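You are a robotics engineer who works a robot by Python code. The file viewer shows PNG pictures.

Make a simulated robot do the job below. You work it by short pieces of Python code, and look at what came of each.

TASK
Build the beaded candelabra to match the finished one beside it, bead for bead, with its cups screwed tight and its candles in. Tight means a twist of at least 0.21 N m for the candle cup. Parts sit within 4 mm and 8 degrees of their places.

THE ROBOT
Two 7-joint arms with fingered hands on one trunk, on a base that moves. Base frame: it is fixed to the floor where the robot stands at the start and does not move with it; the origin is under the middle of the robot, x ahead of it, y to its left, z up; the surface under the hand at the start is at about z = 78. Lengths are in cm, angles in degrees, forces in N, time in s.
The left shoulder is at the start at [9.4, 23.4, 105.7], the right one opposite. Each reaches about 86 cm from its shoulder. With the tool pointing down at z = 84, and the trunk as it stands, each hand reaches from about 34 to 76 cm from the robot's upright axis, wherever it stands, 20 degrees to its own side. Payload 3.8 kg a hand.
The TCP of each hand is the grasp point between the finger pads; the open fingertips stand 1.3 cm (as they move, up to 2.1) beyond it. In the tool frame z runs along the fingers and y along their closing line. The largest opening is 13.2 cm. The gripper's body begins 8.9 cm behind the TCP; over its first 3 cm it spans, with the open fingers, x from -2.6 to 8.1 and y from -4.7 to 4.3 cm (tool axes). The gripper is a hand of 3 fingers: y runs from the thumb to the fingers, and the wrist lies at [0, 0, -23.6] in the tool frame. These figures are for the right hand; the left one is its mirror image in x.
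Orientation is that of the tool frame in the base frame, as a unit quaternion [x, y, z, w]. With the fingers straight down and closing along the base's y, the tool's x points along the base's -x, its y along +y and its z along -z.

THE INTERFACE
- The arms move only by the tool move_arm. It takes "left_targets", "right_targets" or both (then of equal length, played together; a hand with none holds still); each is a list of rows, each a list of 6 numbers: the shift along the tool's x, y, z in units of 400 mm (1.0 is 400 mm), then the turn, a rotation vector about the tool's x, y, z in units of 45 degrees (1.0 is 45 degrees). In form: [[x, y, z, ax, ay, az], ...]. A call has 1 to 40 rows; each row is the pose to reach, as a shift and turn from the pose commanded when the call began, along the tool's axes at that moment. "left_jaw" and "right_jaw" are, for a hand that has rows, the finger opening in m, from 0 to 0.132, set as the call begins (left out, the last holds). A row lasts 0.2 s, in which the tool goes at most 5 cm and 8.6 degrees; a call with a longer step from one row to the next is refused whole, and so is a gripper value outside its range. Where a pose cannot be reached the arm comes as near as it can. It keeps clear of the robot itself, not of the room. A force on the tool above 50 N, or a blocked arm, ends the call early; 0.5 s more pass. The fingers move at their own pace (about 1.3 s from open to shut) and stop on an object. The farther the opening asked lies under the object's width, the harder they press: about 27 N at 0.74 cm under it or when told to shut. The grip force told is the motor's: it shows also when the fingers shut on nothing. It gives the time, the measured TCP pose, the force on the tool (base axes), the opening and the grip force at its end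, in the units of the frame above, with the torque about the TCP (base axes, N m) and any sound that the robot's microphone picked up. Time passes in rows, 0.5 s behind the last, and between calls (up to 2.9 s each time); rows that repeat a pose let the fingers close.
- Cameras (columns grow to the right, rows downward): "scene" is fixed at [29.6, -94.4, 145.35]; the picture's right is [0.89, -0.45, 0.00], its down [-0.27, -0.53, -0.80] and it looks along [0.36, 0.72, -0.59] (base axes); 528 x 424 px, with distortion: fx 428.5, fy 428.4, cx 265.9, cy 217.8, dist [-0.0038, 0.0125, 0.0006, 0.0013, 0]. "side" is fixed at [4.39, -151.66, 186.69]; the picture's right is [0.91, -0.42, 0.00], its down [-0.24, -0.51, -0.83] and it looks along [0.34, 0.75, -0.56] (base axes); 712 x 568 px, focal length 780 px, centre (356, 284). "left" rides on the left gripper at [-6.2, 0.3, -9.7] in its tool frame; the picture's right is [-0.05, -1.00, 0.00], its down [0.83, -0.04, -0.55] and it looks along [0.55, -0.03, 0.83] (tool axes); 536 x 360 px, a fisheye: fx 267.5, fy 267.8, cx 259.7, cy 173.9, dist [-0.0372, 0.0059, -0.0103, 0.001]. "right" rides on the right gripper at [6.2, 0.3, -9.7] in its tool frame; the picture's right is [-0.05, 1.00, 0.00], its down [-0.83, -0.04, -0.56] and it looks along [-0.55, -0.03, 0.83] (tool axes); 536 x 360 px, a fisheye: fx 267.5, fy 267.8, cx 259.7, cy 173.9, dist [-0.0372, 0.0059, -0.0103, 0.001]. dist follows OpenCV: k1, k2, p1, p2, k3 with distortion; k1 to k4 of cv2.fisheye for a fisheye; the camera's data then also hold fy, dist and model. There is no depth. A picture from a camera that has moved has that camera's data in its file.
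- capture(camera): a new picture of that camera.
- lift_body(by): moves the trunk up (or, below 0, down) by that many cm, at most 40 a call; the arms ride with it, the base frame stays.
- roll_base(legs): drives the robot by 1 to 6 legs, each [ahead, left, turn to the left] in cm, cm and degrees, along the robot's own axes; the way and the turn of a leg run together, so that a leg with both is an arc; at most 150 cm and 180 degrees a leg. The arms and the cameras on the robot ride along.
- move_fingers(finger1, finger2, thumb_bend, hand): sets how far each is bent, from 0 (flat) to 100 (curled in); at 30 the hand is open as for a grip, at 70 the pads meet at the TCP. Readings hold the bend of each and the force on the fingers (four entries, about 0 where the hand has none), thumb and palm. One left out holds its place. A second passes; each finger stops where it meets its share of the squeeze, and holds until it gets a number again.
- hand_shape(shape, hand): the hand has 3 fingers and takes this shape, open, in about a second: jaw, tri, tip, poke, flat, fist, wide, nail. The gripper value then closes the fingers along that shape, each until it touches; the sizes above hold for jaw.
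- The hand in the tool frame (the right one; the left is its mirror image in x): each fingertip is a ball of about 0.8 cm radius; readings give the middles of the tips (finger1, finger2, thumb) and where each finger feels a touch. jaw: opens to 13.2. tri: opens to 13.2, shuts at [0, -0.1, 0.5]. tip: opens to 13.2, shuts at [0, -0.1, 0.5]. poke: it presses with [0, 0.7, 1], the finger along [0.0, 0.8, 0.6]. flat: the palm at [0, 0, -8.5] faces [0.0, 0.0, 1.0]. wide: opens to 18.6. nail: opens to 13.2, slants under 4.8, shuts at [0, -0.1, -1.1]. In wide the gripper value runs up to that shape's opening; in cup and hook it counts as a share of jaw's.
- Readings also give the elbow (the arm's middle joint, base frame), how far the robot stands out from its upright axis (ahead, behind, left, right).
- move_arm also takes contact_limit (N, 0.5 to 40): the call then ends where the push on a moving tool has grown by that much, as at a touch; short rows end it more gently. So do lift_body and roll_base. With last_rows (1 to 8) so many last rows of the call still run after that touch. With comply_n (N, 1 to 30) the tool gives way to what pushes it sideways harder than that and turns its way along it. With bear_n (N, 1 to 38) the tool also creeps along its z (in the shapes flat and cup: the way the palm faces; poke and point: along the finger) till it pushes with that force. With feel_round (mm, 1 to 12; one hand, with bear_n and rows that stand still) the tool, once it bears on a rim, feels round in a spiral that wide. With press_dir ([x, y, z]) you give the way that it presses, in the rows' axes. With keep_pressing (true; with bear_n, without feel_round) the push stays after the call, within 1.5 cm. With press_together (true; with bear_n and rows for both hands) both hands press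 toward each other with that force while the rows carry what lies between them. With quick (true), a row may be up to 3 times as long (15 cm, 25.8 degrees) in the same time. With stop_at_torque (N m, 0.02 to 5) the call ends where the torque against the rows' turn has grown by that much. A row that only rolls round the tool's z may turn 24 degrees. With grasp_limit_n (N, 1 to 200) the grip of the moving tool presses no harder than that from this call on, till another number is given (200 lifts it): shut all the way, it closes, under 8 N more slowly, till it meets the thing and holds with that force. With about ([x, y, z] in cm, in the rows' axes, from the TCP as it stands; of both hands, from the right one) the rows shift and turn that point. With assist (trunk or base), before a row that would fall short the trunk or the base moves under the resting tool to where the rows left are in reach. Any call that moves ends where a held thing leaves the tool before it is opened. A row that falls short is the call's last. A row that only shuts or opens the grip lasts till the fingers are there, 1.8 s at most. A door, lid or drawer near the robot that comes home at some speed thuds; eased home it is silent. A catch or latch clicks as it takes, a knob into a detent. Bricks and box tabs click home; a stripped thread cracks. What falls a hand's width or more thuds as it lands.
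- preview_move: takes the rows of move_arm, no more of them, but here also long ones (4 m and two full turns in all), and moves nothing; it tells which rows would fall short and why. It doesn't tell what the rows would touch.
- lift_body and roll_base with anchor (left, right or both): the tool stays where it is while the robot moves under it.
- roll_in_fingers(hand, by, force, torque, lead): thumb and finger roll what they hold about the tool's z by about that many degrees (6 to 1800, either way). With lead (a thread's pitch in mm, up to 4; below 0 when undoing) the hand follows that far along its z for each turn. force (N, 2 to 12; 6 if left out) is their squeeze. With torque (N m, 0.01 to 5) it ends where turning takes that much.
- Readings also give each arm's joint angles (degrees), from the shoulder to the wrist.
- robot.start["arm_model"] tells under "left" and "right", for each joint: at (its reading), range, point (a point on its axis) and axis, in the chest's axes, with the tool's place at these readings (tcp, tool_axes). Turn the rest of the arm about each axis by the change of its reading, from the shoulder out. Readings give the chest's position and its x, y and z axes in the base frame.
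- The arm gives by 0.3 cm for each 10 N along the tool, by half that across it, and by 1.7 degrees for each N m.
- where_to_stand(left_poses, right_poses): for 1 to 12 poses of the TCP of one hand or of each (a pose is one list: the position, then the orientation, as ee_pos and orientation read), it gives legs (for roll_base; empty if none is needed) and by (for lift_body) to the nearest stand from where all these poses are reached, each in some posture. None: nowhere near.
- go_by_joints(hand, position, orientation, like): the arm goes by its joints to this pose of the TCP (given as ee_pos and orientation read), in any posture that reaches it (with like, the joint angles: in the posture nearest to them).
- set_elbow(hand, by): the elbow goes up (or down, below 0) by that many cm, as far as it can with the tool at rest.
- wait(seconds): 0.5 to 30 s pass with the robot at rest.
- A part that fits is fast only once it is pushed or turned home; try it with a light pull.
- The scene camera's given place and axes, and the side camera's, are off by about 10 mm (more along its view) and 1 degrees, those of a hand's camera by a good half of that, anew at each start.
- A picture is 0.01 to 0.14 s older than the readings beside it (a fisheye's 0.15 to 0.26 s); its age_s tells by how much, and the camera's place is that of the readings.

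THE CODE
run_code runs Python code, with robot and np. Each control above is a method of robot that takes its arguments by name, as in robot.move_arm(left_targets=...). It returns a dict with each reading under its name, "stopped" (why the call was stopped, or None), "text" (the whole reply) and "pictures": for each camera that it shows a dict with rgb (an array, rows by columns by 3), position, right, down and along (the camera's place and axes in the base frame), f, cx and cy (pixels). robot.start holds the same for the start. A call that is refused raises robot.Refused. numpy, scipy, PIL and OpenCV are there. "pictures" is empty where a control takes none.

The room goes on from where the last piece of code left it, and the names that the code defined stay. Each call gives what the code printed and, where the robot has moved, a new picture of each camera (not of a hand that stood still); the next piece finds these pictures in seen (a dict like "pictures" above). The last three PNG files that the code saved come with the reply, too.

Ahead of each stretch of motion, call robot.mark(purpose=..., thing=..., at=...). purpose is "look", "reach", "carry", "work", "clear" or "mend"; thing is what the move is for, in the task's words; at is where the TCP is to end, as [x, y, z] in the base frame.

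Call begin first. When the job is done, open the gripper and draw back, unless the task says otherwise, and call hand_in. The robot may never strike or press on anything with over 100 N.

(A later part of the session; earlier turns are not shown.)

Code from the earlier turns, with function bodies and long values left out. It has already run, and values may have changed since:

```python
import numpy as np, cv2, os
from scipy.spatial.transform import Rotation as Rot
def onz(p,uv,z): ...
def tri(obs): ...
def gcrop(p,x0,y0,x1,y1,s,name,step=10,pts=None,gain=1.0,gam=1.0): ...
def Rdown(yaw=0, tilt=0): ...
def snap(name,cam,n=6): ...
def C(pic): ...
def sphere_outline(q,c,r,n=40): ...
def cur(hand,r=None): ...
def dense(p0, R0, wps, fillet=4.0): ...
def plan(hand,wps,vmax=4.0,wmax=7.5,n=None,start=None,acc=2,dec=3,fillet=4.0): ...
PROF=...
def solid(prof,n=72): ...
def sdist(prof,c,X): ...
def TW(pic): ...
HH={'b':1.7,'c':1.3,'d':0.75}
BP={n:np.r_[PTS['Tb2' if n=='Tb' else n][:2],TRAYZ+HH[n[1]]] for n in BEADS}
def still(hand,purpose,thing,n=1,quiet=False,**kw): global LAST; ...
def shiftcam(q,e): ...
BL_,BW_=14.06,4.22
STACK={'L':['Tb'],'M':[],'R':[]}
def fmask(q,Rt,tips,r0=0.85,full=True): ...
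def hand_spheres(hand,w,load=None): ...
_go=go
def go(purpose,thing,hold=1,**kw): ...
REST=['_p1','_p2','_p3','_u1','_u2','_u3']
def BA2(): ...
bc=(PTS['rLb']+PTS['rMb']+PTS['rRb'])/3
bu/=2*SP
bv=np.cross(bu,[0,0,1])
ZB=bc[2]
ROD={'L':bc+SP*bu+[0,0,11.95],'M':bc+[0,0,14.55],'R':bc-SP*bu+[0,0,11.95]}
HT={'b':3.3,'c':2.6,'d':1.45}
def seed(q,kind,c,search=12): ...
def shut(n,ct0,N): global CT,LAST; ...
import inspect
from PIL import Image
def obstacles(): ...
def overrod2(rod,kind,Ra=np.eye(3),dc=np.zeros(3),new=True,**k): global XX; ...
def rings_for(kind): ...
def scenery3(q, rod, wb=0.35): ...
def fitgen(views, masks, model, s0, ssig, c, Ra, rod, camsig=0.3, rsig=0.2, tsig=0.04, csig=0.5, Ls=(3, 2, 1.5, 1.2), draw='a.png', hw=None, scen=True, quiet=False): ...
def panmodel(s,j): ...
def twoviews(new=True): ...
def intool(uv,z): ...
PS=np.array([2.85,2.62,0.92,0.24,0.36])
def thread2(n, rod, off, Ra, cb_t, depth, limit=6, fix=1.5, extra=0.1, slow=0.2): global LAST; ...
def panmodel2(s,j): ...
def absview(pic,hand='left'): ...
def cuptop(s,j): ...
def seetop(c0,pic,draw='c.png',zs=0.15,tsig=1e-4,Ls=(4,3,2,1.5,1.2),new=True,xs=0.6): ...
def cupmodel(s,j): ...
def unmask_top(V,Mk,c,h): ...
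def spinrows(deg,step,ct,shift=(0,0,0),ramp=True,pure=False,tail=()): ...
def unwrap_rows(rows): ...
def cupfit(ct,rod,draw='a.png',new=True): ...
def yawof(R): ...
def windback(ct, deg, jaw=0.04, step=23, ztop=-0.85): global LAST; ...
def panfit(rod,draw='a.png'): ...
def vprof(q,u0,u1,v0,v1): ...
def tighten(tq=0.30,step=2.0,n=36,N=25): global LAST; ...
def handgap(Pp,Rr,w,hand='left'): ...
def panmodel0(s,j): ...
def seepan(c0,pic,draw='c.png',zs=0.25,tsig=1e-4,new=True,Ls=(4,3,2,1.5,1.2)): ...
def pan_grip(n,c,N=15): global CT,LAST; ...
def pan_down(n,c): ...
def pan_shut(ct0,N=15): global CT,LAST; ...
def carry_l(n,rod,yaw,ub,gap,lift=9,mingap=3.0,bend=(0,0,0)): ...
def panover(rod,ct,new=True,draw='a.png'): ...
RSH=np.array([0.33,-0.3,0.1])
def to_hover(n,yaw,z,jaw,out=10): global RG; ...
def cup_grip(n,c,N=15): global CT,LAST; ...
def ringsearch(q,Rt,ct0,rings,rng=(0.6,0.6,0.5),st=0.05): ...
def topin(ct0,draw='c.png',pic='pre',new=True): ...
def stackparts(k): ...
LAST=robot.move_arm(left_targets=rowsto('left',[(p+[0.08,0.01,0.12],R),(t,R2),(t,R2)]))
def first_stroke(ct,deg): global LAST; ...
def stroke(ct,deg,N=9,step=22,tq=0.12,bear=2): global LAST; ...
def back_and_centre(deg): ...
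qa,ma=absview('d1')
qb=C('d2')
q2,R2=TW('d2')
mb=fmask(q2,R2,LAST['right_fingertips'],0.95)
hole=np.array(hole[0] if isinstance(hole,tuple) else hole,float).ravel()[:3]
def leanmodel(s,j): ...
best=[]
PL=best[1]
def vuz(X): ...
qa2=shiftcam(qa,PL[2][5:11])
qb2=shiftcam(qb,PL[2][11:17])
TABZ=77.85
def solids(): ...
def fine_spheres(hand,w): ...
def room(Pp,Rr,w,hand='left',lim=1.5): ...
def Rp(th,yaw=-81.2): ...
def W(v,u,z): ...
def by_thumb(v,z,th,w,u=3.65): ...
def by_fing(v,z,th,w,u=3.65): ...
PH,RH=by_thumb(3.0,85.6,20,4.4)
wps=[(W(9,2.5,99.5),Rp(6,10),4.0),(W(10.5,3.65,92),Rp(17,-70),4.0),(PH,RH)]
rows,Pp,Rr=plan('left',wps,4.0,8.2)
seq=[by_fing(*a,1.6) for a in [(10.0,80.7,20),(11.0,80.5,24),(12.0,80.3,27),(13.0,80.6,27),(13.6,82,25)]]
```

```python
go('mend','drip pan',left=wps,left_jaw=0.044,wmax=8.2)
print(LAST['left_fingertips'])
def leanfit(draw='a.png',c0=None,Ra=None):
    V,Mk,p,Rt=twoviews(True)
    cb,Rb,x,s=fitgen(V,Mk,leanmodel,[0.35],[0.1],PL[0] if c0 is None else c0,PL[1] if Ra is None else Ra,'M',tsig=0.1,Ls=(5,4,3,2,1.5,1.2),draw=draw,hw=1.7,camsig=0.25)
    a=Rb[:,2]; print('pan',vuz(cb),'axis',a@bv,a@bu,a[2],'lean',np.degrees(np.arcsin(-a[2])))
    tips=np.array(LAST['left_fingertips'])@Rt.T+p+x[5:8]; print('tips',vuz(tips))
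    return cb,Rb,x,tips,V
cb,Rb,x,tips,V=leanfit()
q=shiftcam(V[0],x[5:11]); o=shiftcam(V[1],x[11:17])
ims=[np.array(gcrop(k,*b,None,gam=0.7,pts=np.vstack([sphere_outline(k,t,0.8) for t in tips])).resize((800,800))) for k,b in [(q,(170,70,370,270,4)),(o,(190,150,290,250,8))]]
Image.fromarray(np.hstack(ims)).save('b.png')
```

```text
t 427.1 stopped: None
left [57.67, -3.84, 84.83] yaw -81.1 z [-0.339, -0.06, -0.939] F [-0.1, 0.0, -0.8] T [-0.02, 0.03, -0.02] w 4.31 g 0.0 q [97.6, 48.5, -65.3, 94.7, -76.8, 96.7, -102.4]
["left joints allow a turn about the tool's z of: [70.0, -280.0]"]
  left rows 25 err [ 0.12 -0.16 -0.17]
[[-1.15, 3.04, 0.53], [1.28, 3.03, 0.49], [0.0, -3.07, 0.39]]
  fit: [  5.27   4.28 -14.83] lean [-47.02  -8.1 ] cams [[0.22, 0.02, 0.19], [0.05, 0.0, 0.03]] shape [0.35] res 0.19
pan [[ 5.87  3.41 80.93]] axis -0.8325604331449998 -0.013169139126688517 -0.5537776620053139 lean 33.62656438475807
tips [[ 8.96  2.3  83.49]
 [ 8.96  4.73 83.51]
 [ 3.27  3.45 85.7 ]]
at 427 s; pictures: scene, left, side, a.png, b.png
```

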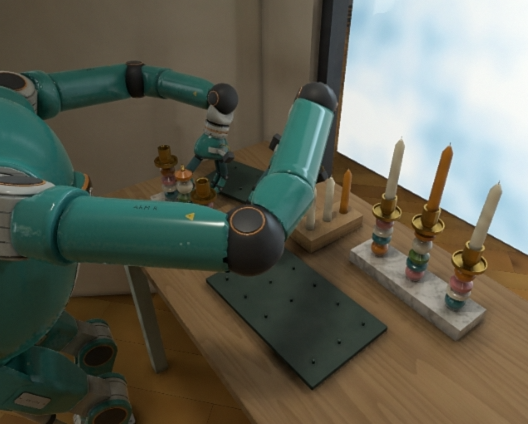

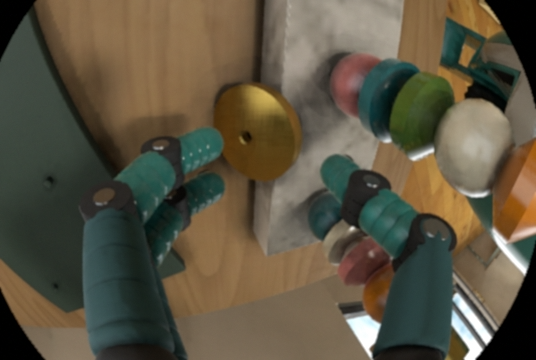

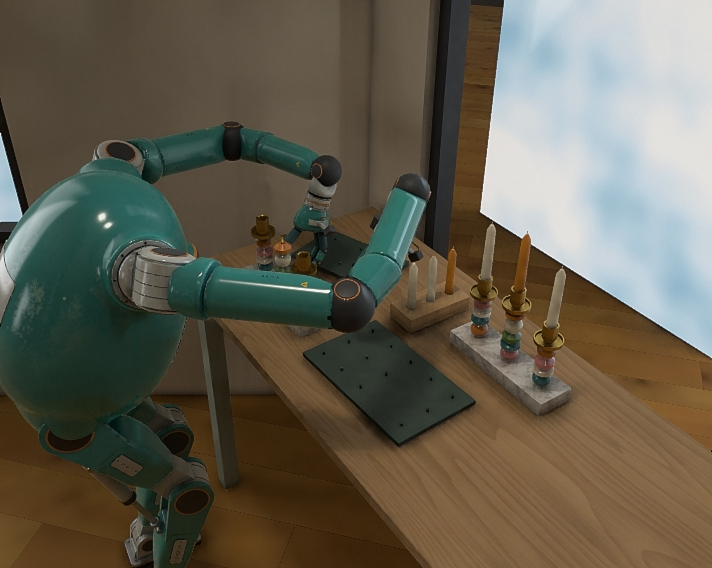

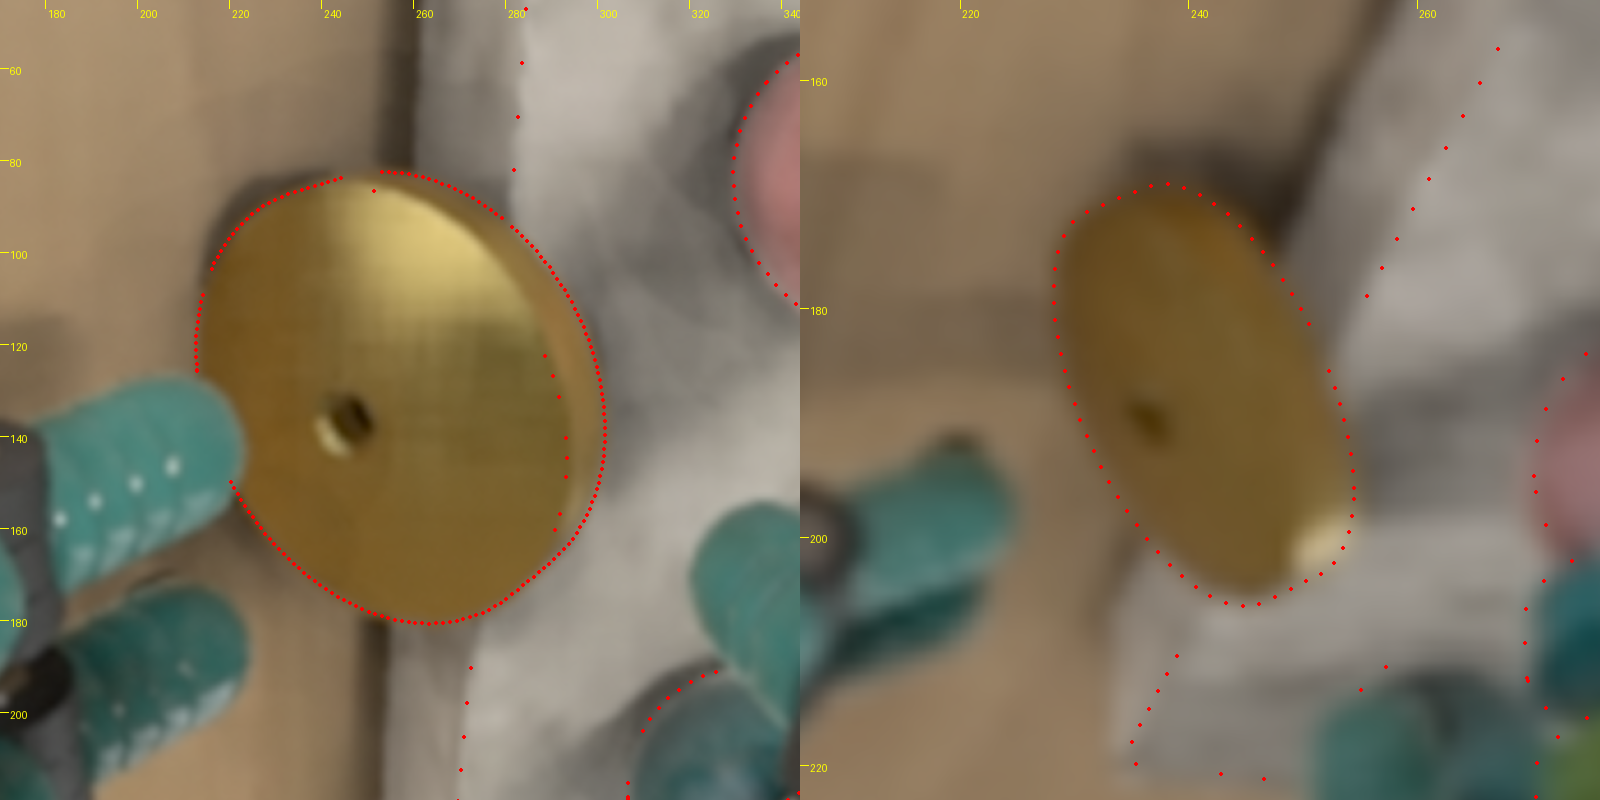

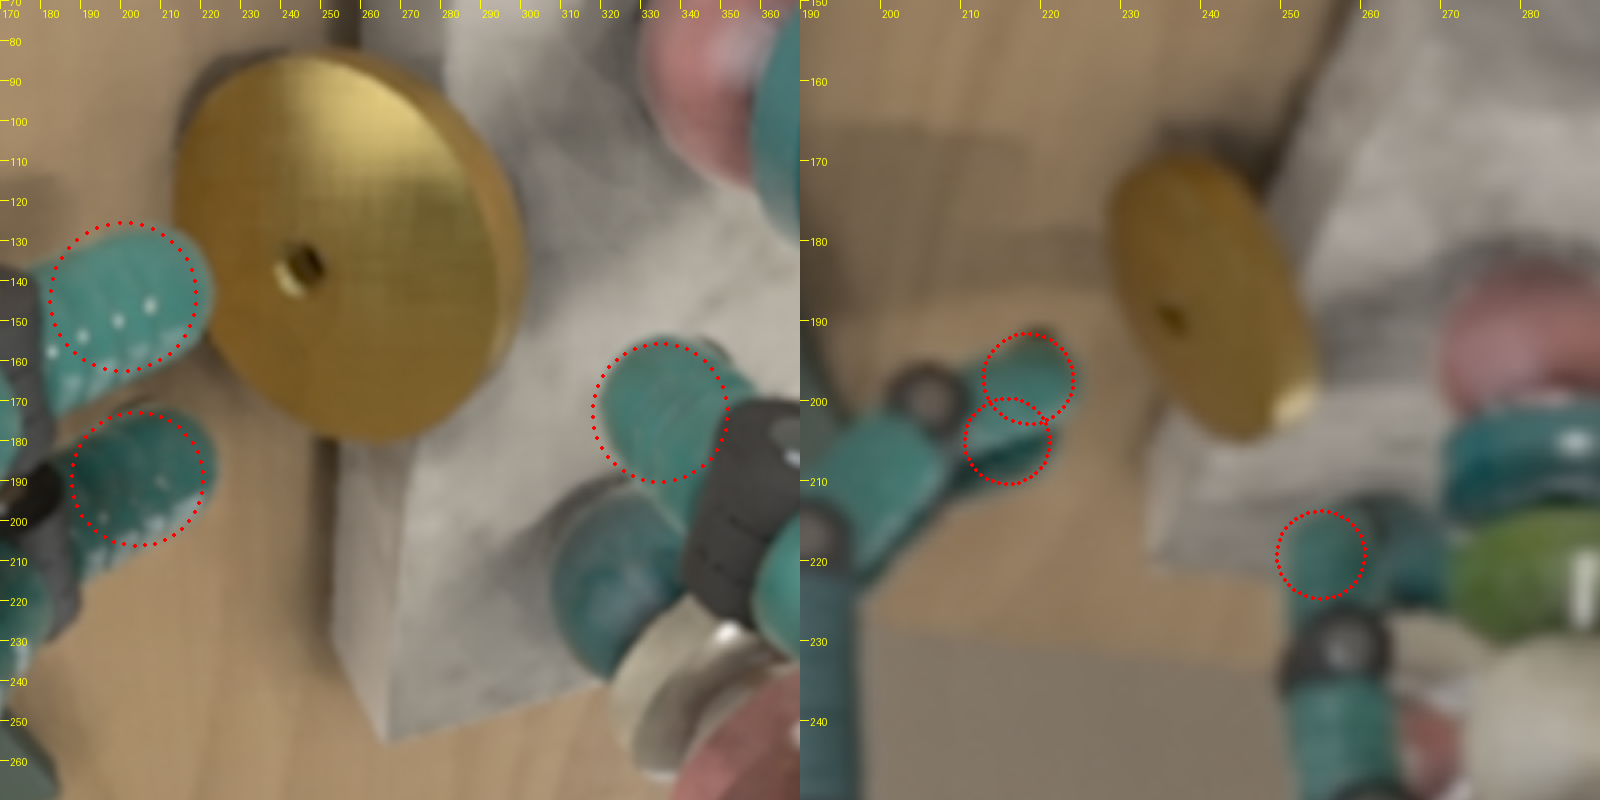

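```python
p,R=cur('left'); th0=vuz(tips[2])[0]
def rel(v,u,z): return p+(v-th0[0])*bv+(u-th0[1])*bu+[0,0,z-th0[2]]
go('mend','drip pan',left=[(rel(2.4,3.5,84.6),None,1.0),(rel(2.25,3.5,82.4),R)],vmax=0.5,acc=0,dec=1,contact_limit=2.5)
cb,Rb,x,tips,V=leanfit(c0=cb,Ra=Rb)
t=vuz(tips[2])[0]
if LAST['stopped'] is None and abs(t[2]-82.35)<0.35 and t[0]<2.7 and abs(vuz(cb)[0][0]-5.87)<0.3:
    p,R=cur('left'); th0=t; uu=vuz(cb)[0][1]
    go('mend','drip pan',left=[(rel(4.2,uu,82.4),None,0.7),(rel(5.7,uu,82.2),R)],vmax=0.35,acc=0,dec=1,contact_limit=3)
    snap('hw','left'); snap('ho','right')
    ims=[np.array(gcrop(C(k),*b,None,gam=0.7).resize((800,800))) for k,b in [('hw',(170,70,370,270,4)),('ho',(190,150,290,250,8))]]
    Image.fromarray(np.hstack(ims)).save('b.png')
```

```text
t 429.1 stopped: None
left [56.69, -3.8, 81.79] yaw -81.1 z [-0.339, -0.06, -0.939] F [-0.3, -0.2, 0.2] T [0.02, 0.01, 0.03] w 4.31 g 0.0 q [94.5, 48.0, -66.7, 96.0, -79.6, 94.0, -102.2]
["left joints allow a turn about the tool's z of: [70.0, -280.0]"]
  left rows 8 err [0.04 0.15 0.26]
  fit: [  5.24   4.25 -14.88] lean [-46.75  -8.54] cams [[0.24, -0.11, 0.06], [0.02, 0.03, 0.04]] shape [0.35] res 0.17
pan [[ 5.83  3.39 80.87]] axis -0.8291553944725999 -0.02159537864273355 -0.5586009053324774 lean 33.95909614454517
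tips [[ 7.99  2.35 80.32]
 [ 7.99  4.78 80.34]
 [ 2.3   3.51 82.54]]
t 431.6 stopped: None
left [59.94, -3.4, 81.38] yaw -81.1 z [-0.339, -0.06, -0.939] F [-0.9, 0.3, 0.5] T [-0.01, -0.06, 0.0] w 4.36 g 0.0 q [95.6, 45.7, -66.9, 87.3, -80.1, 95.4, -108.4]
["left joints allow a turn about the tool's z of: [60.0, -310.0]"]
  left rows 11 err [-0.13 -0.01 -0.07]
at 432 s; pictures: scene, left, side, a.png, b.png
```

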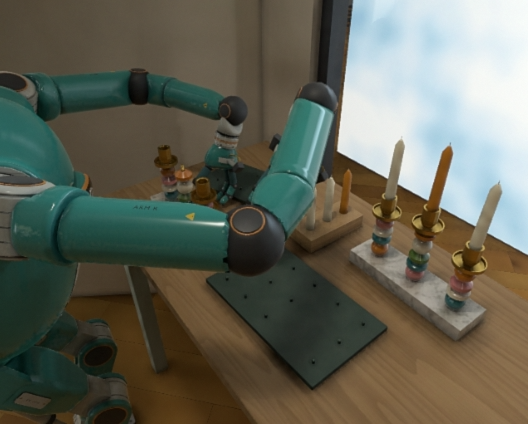

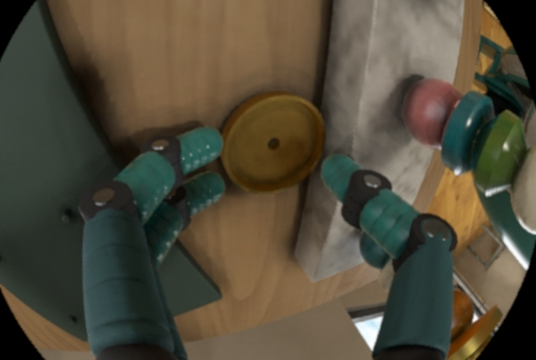

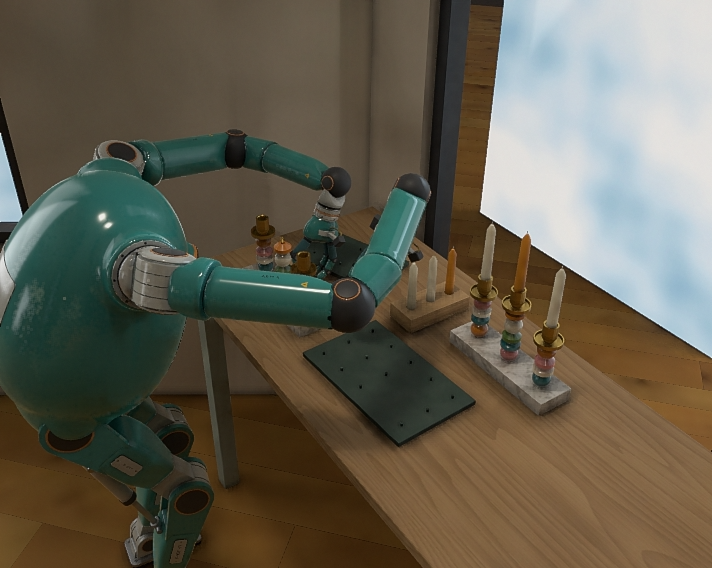

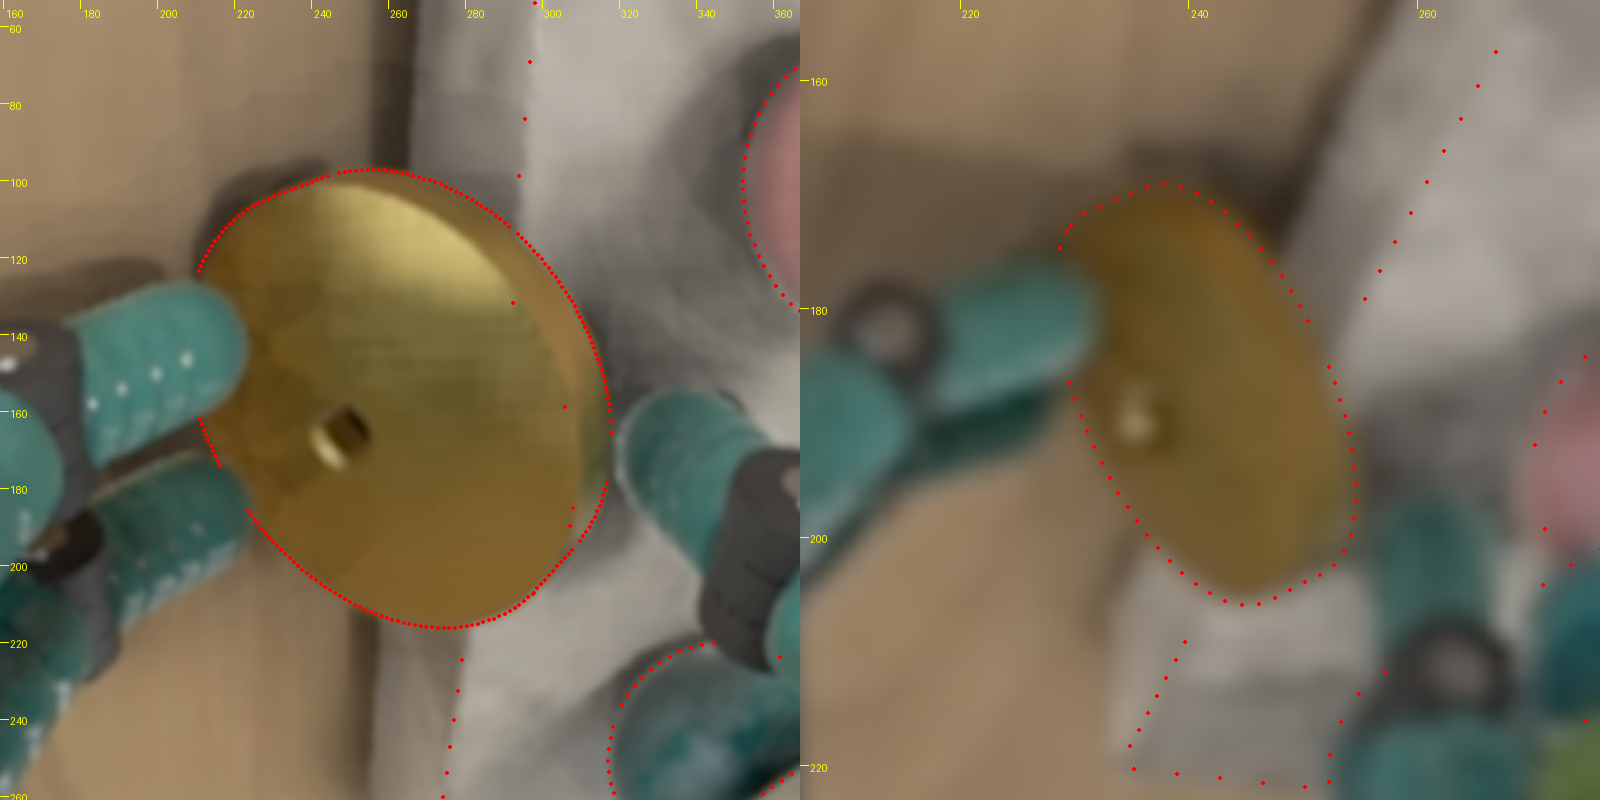

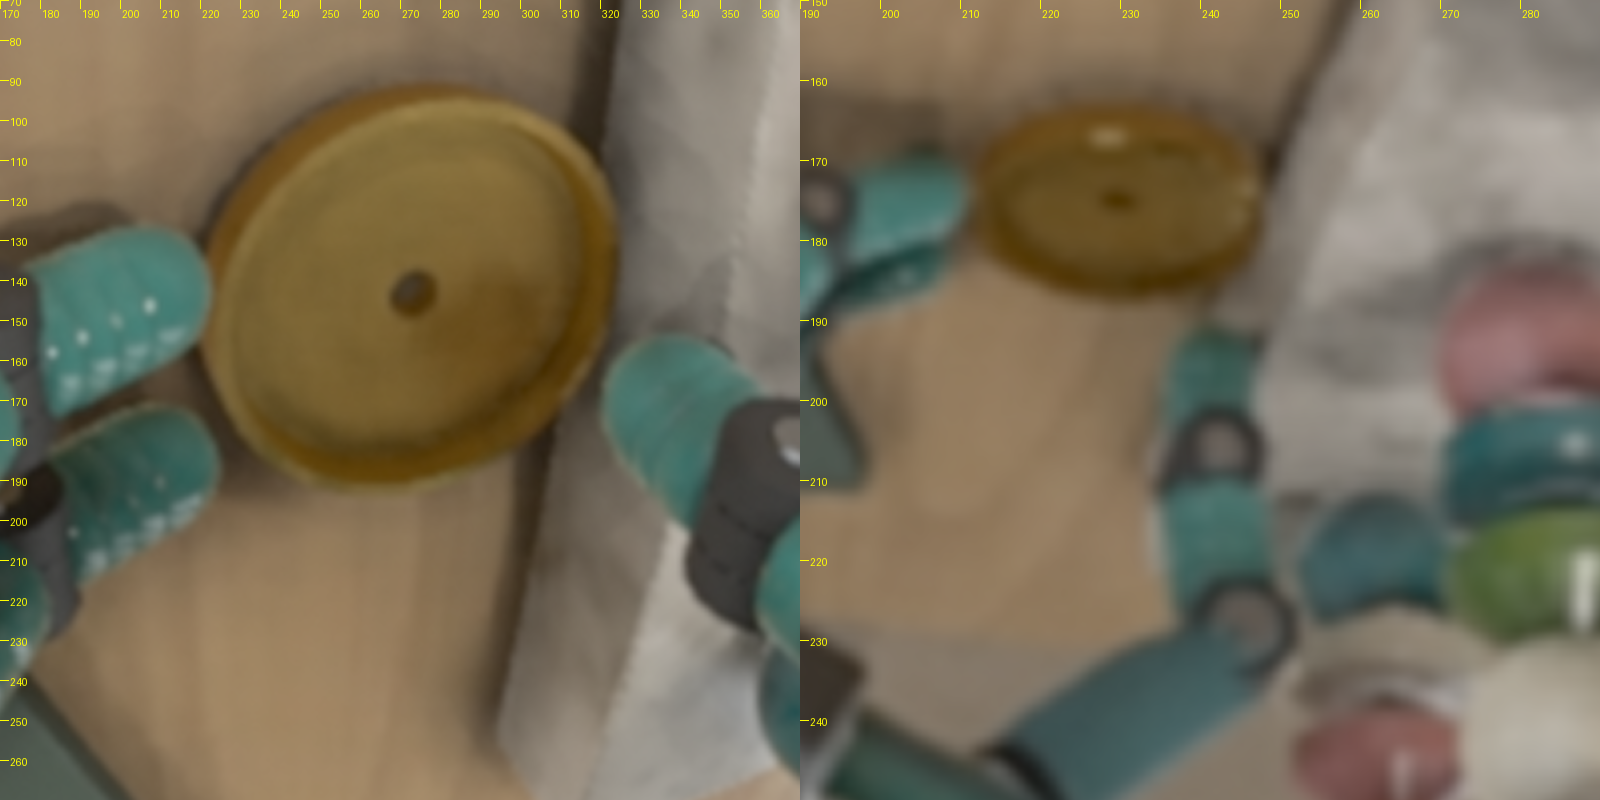

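```python
V,Mk,p,Rt=twoviews(True)
c0=tri([(V[0],np.array([273.3,143.3])),(V[1],np.array([229.6,174.8]))]); c0=np.array(c0[0] if isinstance(c0,tuple) else c0,float).ravel()[:3]; print(c0,vuz(c0))
def panmodel3(s,j):
    a,b,c_=panmodel(s,j); return a,[r for r in b if r[0]>1],(1.0 if j else 0.7)
cb,Ra,x,s=fitgen(V,Mk,panmodel3,PS,[1e-4]*5,c0,np.eye(3),'M',tsig=0.08,Ls=(5,4,3,2,1.5,1.2),draw='a.png',hw=1.7,camsig=0.25)
print(cb,vuz(cb),'tips',vuz(np.array(LAST['left_fingertips'])@Rt.T+p+x[5:8]))
```

```text
[58.72 -3.57 78.45] [[ 7.15  3.58 78.45]]
  fit: [  6.81   4.22 -17.28] lean [ 1.35 -0.05] cams [[0.25, -0.2, 0.04], [0.03, -0.05, 0.09]] shape [2.85 2.62 0.92 0.24 0.36] res 0.20
[59.02 -3.98 78.47] [[ 7.37  3.12 78.47]] tips [[11.26  2.16 79.89]
 [11.26  4.59 79.92]
 [ 5.42  3.33 82.12]]
at 432 s; pictures: a.png
```

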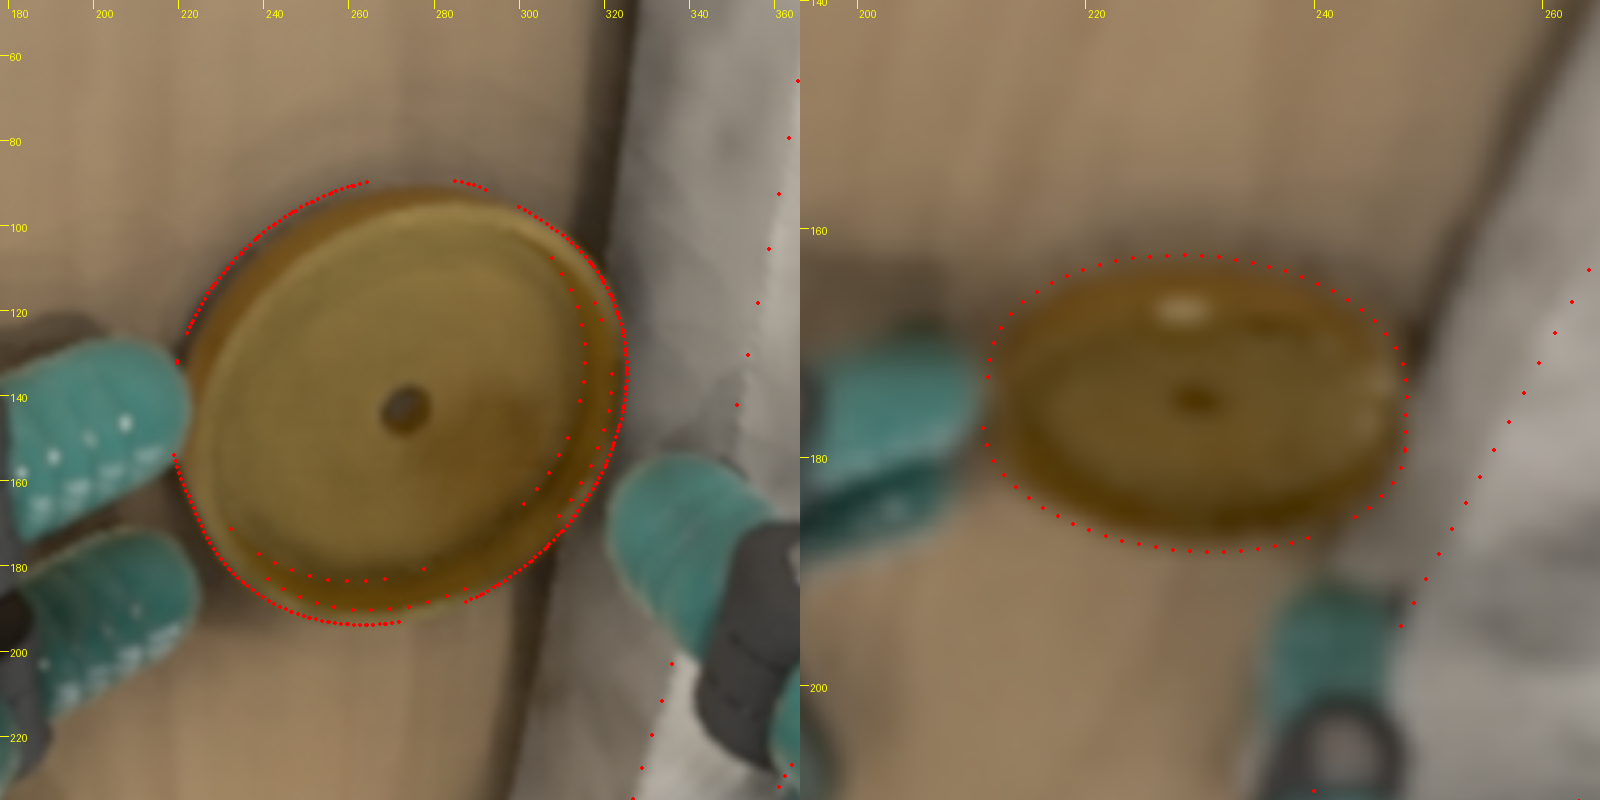

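```python
BP['_p2']=W(7.3,3.25,78.45+0.46); REST.append('_p2')
RG=Rdown(8.8); tgt=np.r_[BP['_p2'][:2],83.3]-RG@[0.03,0.1,0]+0.2*bv
p,R0=cur('left')
wps=[(W(11.5,3.3,84.6),Rp(15,-68),2.0),(W(12.0,3.3,85.2),Rp(5,-25),1.5),(tgt,RG)]
rows,Pp,Rr=plan('left',wps,3.0,8.2); ws=np.minimum(8.0,4.4+2.0*np.arange(1,len(Pp)+1)); rm=room(Pp,Rr,ws); print(len(rows),rm,handgap(Pp,Rr,8))
print('down',room([tgt-[0,0,z] for z in (0,1,2,3,3.7)],[RG]*5,8.0))
if min([v[0] for v in rm.values()]+[9])>0.55:
    go('mend','drip pan',left=wps,left_jaw=0.08,vmax=3.0,wmax=8.2)
    p,R=cur('left'); c,Rt,Ra=seepan(BP['_p2']-[0,0,0.46]-p,'hov',tsig=0.04); print(c+p,vuz(c+p))
```

```text
14 {'marble': (0.97, 0), 'tray': (1.0, 0)} 12.3
down {'marble': (1.2, 4), '_p2': (1.15, 4), 'table': (0.47, 4)}
t 434.8 stopped: None
left [59.22, -4.06, 83.35] yaw 8.6 z [0.002, 0.002, -1.0] F [0.0, -0.1, -0.2] T [-0.01, 0.04, 0.01] w 7.87 g 0.1 q [99.3, 50.5, -70.6, 108.2, -94.8, 89.2, -1.7]
["left joints allow a turn about the tool's z of: [170.0, -170.0]"]
  left rows 14 err [ 0.05 -0.13  0.05]
  fit: [-0.62  0.15 -5.01] lean [-1.2  0.1] cams [[0.0, -0.0, 0.0]] shape [2.85 2.62 0.92 0.24 0.36] res 0.18
[58.6  -3.91 78.34] [[ 6.97  3.25 78.34]]
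at 435 s; pictures: scene, left, side, c.png
```

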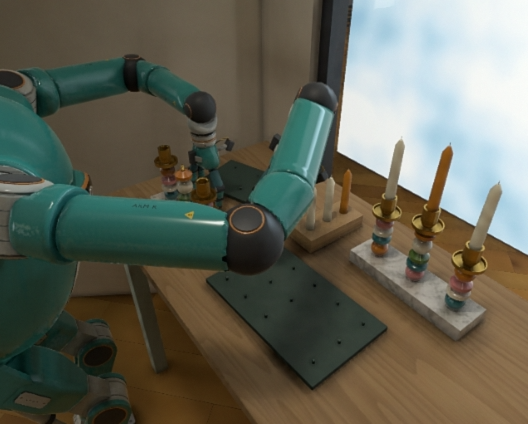

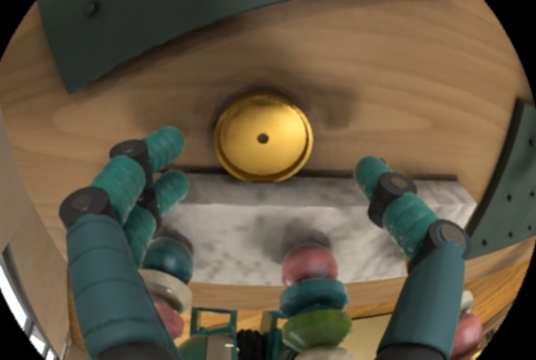

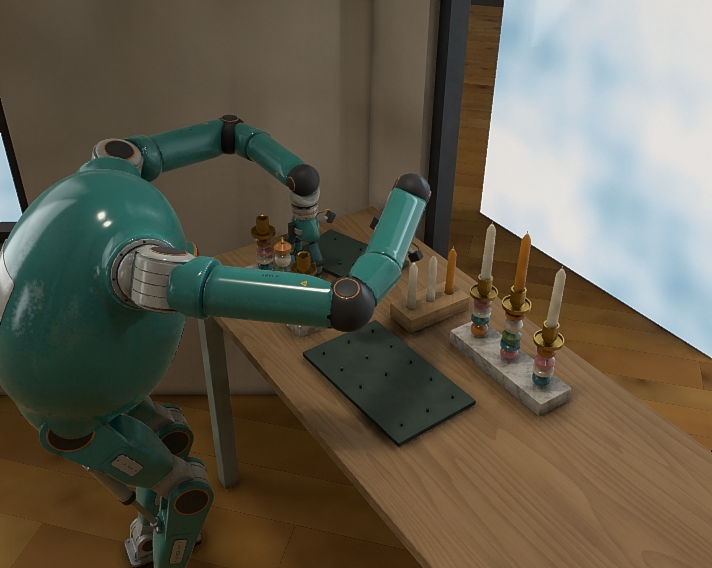

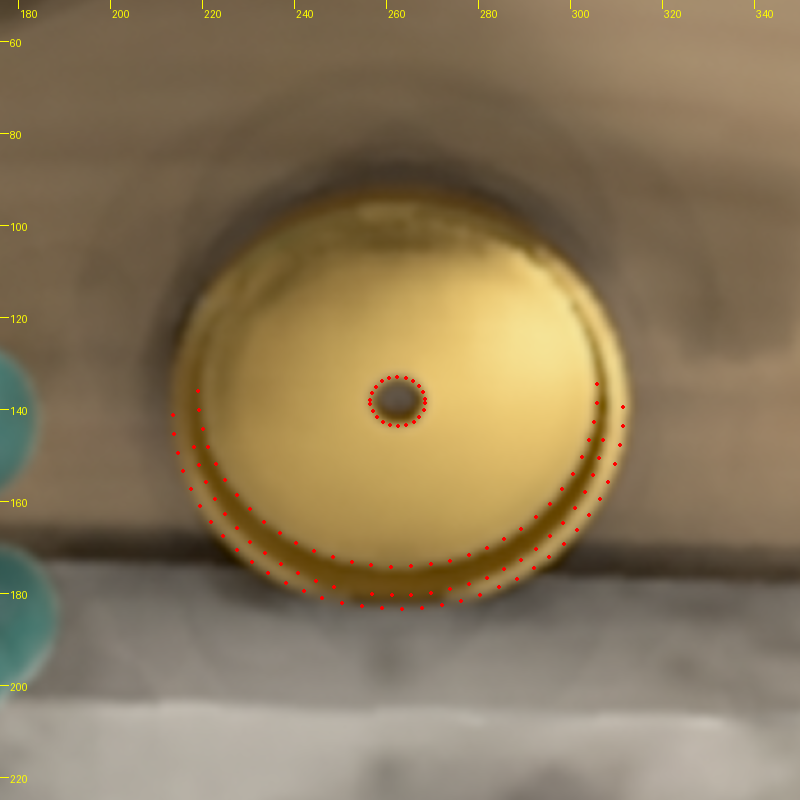

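```python
PT=np.array([0.12,0.12,0.88])
p,R=cur('left'); d=c-RG@PT
go('mend','drip pan',left=[(p+[d[0],d[1],-1.8],RG,0.8),(p+d,RG)],vmax=0.45,acc=0,dec=2,contact_limit=2.5)
cc,Rt,_=seepan(RG@PT,'pre',zs=0.4); ct0=Rt.T@cc; print('before closing',ct0,LAST['left_fingertips'],LAST['left_finger forces'])
```

```text
t 437.5 stopped: stopped in row 11 (left hand): the force on the tool changed by as much as was asked; the commanded pose now lies on the row's line, as far along as the tool got
left [58.88, -4.1, 79.49] yaw 8.9 z [0.002, 0.006, -1.0] F [0.4, -0.4, 0.4] T [0.02, 0.01, -0.02] w 7.99 g 0.0 q [95.7, 49.4, -72.8, 108.1, -99.2, 86.3, -1.0]
["left joints allow a turn about the tool's z of: [170.0, -180.0]", "stopped in row 11 (left hand): the force on the tool changed by as much as was asked; the commanded pose now lies on the row's line, as far along as the tool got"]
  left rows 11 err [ 0.14 -0.09  0.27]
  fit: [-0.05  0.1  -1.06] lean [-0. -0.] cams [[0.0, 0.0, 0.0]] shape [2.85 2.62 0.92 0.24 0.36] res 0.20
before closing [0.04 0.1  1.06] [[-1.2, 4.82, 0.54], [1.21, 4.73, 0.46], [0.05, -4.89, 0.39]] [0.4, 0.0, 0.1, 0.0, 0.0, 0.0]
at 438 s; pictures: scene, left, side, c.png
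```

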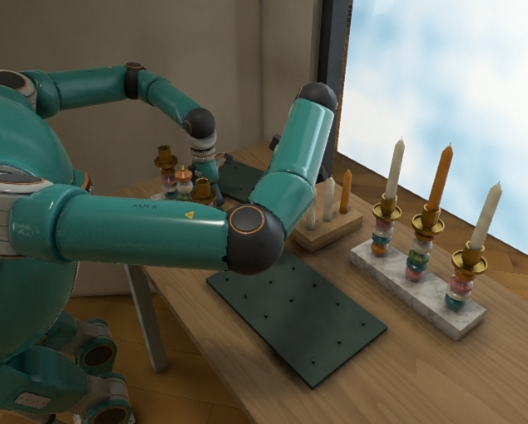

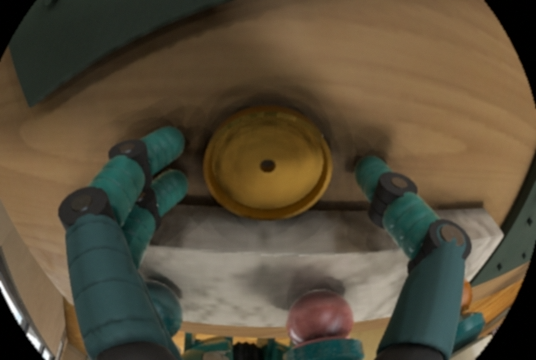

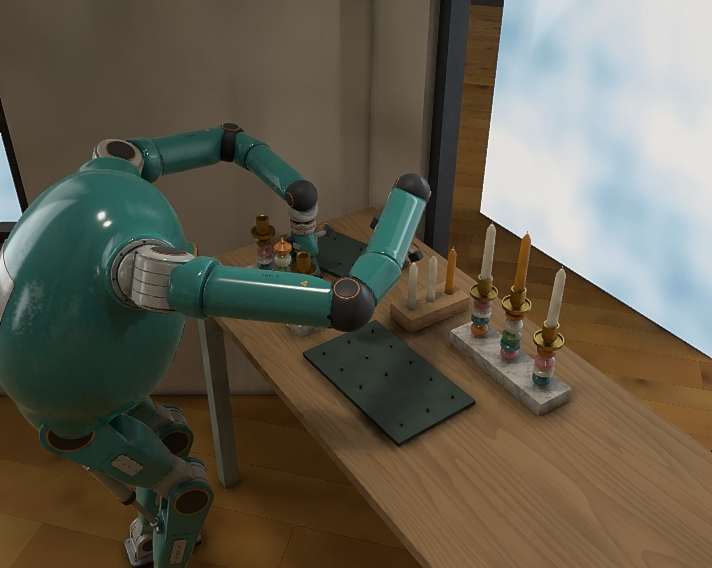

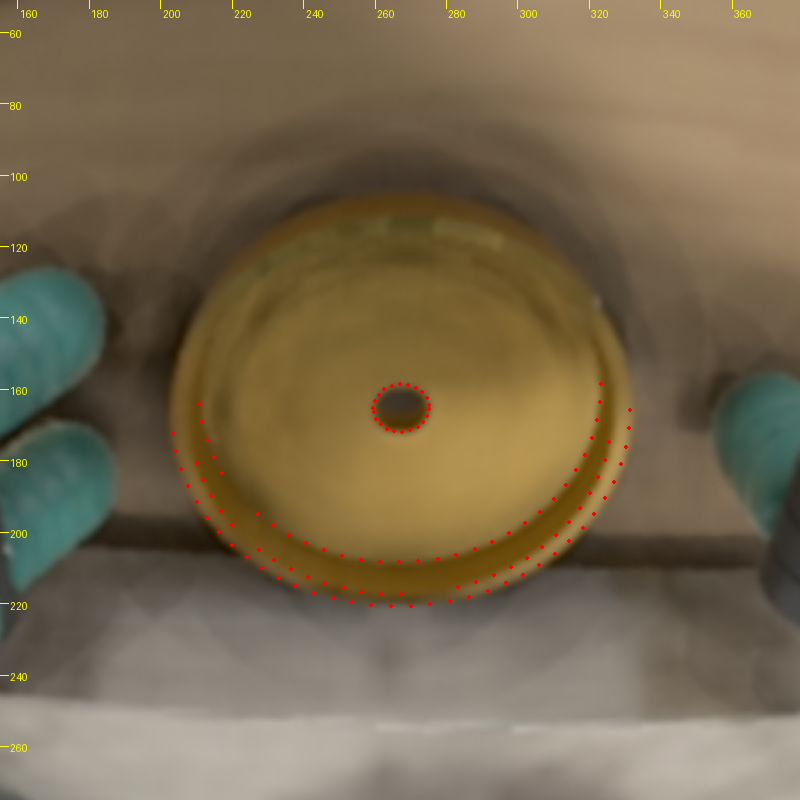

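```python
still('left','mend','drip pan',n=2,left_jaw=0.0,grasp_limit_n=13)
if LAST['left_finger forces'][4]<6: LAST=robot.wait(seconds=0.5); print('waited',LAST['left_finger forces'])
c,Rt,Ra=seepan(cur('left')[1]@ct0,'post',tsig=0.04,draw='b.png',zs=0.4); CT=Rt.T@c; print('held',CT,LAST['left_touch'])
if CT[2]<1.16 and LAST['left_finger forces'][4]>8:
    REST.remove('_p2')
    p,R0=cur('left'); R=Rdown(55); tgt=ROD['M']+[0,0,1.4]-R@CT
    wps=[(p+[0,0,4]+0.9*bv,R0,2.0),(np.r_[(p+1.8*bv)[:2],tgt[2]+1.6],None,3.0),(tgt+[0,0,1.3],R,1.5),(tgt,R)]
    rows,Pp,Rr=plan('left',wps,3.0); rm=room(Pp,Rr,5.0)
    ring=np.array([np.r_[CT[:2]+2.85*np.array([np.cos(a),np.sin(a)]),CT[2]-z] for a in np.arange(24)*np.pi/12 for z in (0,0.9)]+[np.r_[CT[:2]+r*np.array([np.cos(a),np.sin(a)]),CT[2]+0.3] for a in np.arange(12)*np.pi/6 for r in (0,1,2)])
    dm=min(sdist(pr,c_,pp+ring@RR.T).min() for pp,RR in zip(Pp,Rr) for k,pr,c_ in solids()); print(len(rows),rm,'pan room',dm)
    if dm>0.7 and all(v[0]>0.7 for k,v in rm.items() if k!='table'):
        go('carry','drip pan',left=wps,vmax=3.0); print(LAST['left_fingertips'],LAST['left_finger forces'])
        off,Ra,CB=panover('M',CT)
```

```text
t 439.4 stopped: None
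left [58.89, -4.09, 79.5] yaw 8.9 z [0.002, 0.004, -1.0] F [-0.5, 0.0, 0.3] T [0.04, 0.02, 0.01] w 5.05 g 12.7 q [95.7, 49.5, -72.8, 108.1, -99.2, 86.3, -1.0]
["left joints allow a turn about the tool's z of: [170.0, -180.0]"]
  tips [[-1.18, 3.37, 0.49], [1.24, 3.22, 0.61], [0.02, -3.5, 0.37]] ff [5.1, 5.3, 0.0, 0.0, 9.2, 0.0]
  fit: [-0.03 -0.07 -1.09] lean [-1.34  0.56] cams [[0.0, -0.0, 0.0]] shape [2.85 2.62 0.92 0.24 0.36] res 0.19
held [ 0.04 -0.07  1.09] [[-1.09, 2.87, 0.57], [1.05, 2.77, 0.67], [-0.11, -2.8, 0.35]]
13 {'marble': (1.13, 0), 'table': (1.27, 0)} pan room 0.9500000000000085
t 442.4 stopped: None
left [52.02, -8.1, 98.38] yaw 55.0 z [-0.007, 0.001, -1.0] F [0.0, -0.1, -0.9] T [-0.02, 0.01, 0.03] w 4.96 g 13.1 q [120.2, 50.4, -66.2, 115.5, -72.9, 96.2, 59.1]
["left joints allow a turn about the tool's z of: [230.0, -120.0]"]
  left rows 13 err [-0.16  0.03  0.14]
[[-1.18, 3.37, 0.49], [1.17, 3.23, 0.49], [0.02, -3.5, 0.37]] [6.2, 6.1, 0.1, 0.0, 11.5, 0.0]
  fit: [-0.18  0.17  1.94] lean [-0.66  0.32] cams [[0.02, 0.01, 0.41], [0.01, 0.02, 0.09]] shape [2.85 2.62 0.92 0.24 0.36] res 0.16
  in tool [-0.05  0.03  1.09]
at 442 s; pictures: scene, left, side, b.png, a.png
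```

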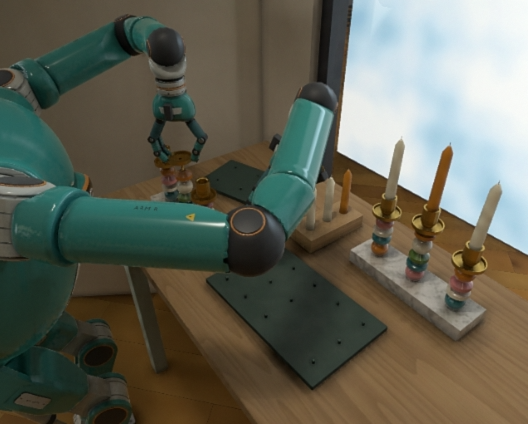

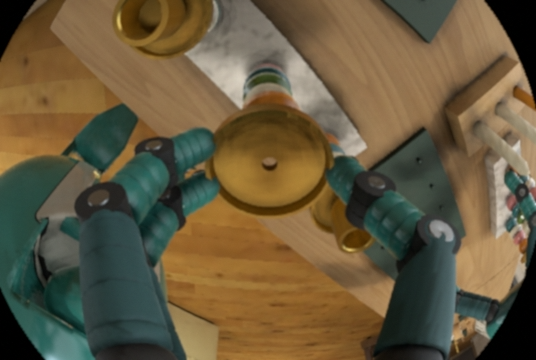

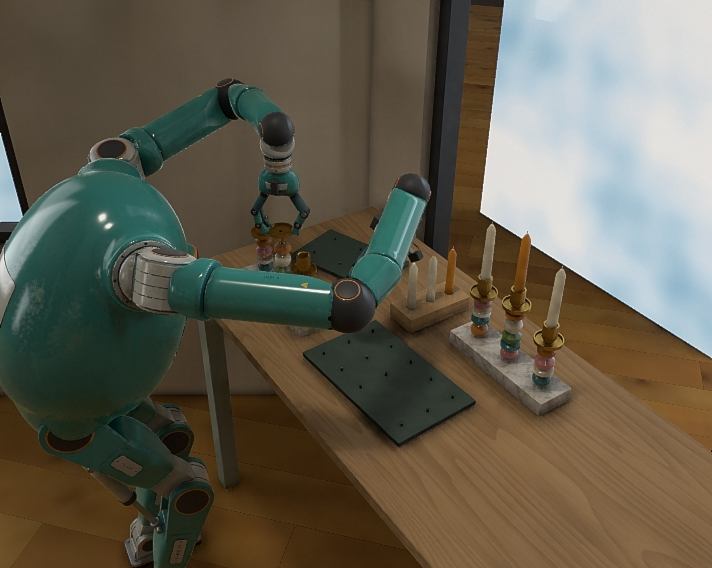

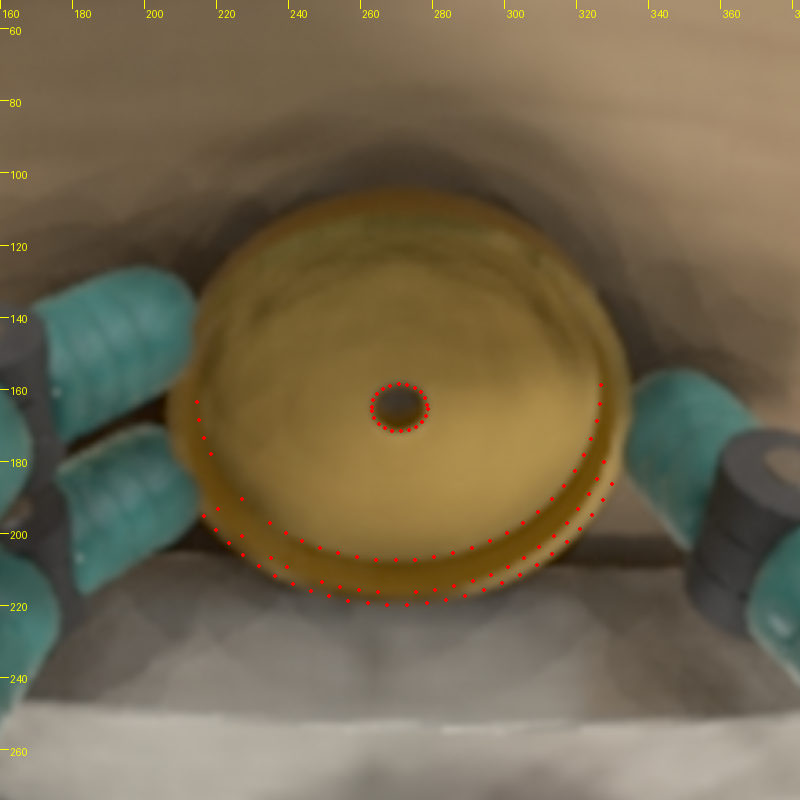

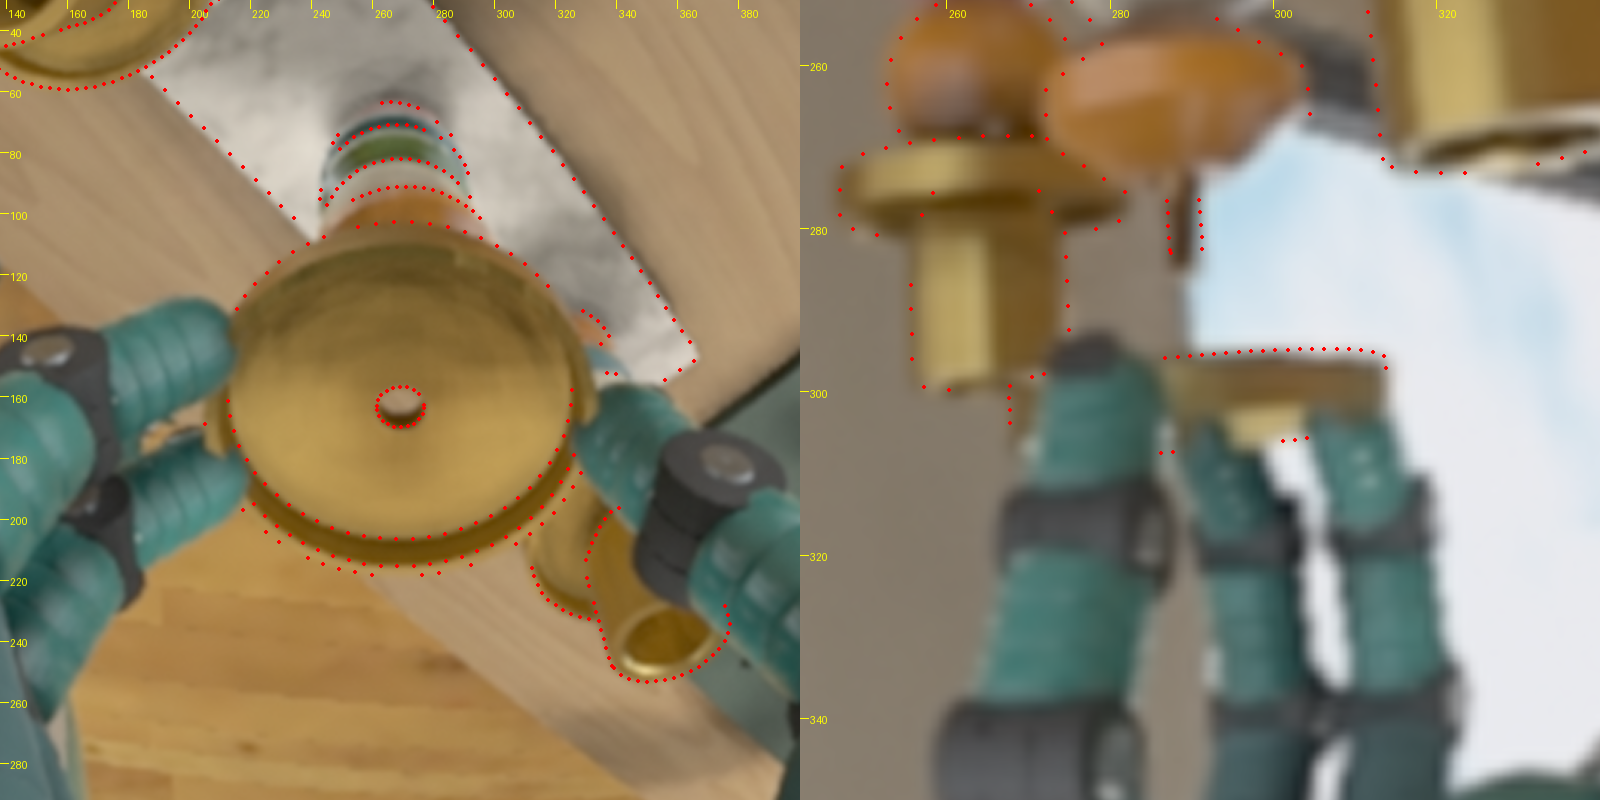

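```python
left=thread2('_p2','M',off,Ra,CB,1.1,limit=4,extra=0.05)
off,Ra,CB=panover('M',CB)
```

```text
t 445.2 stopped: stopped in row 11 (left hand): the force on the tool changed by as much as was asked; the commanded pose now lies on the row's line, as far along as the tool got
left [52.32, -8.22, 95.73] yaw 54.8 z [-0.01, -0.003, -1.0] F [-1.6, -2.2, -0.4] T [0.01, 0.0, -0.02] w 4.95 g 12.6 q [117.6, 50.0, -68.5, 116.4, -76.2, 93.6, 58.8]
["left joints allow a turn about the tool's z of: [230.0, -120.0]", "stopped in row 11 (left hand): the force on the tool changed by as much as was asked; the commanded pose now lies on the row's line, as far along as the tool got"]
  still to go 0.44 xy err [0.12 0.05] [[-1.18, 3.37, 0.49], [1.17, 3.23, 0.49], [0.02, -3.5, 0.37]] [6.1, 6.5, 0.0, 0.0, 11.7, 0.0]
  fit: [ 0.08  0.1  -0.88] lean [-0.    1.79] cams [[-0.04, 0.05, 0.11], [0.01, 0.04, 0.01]] shape [2.85 2.62 0.92 0.24 0.36] res 0.17
  in tool [-0.07  0.03  0.97]
at 445 s; pictures: scene, left, side, a.png
```

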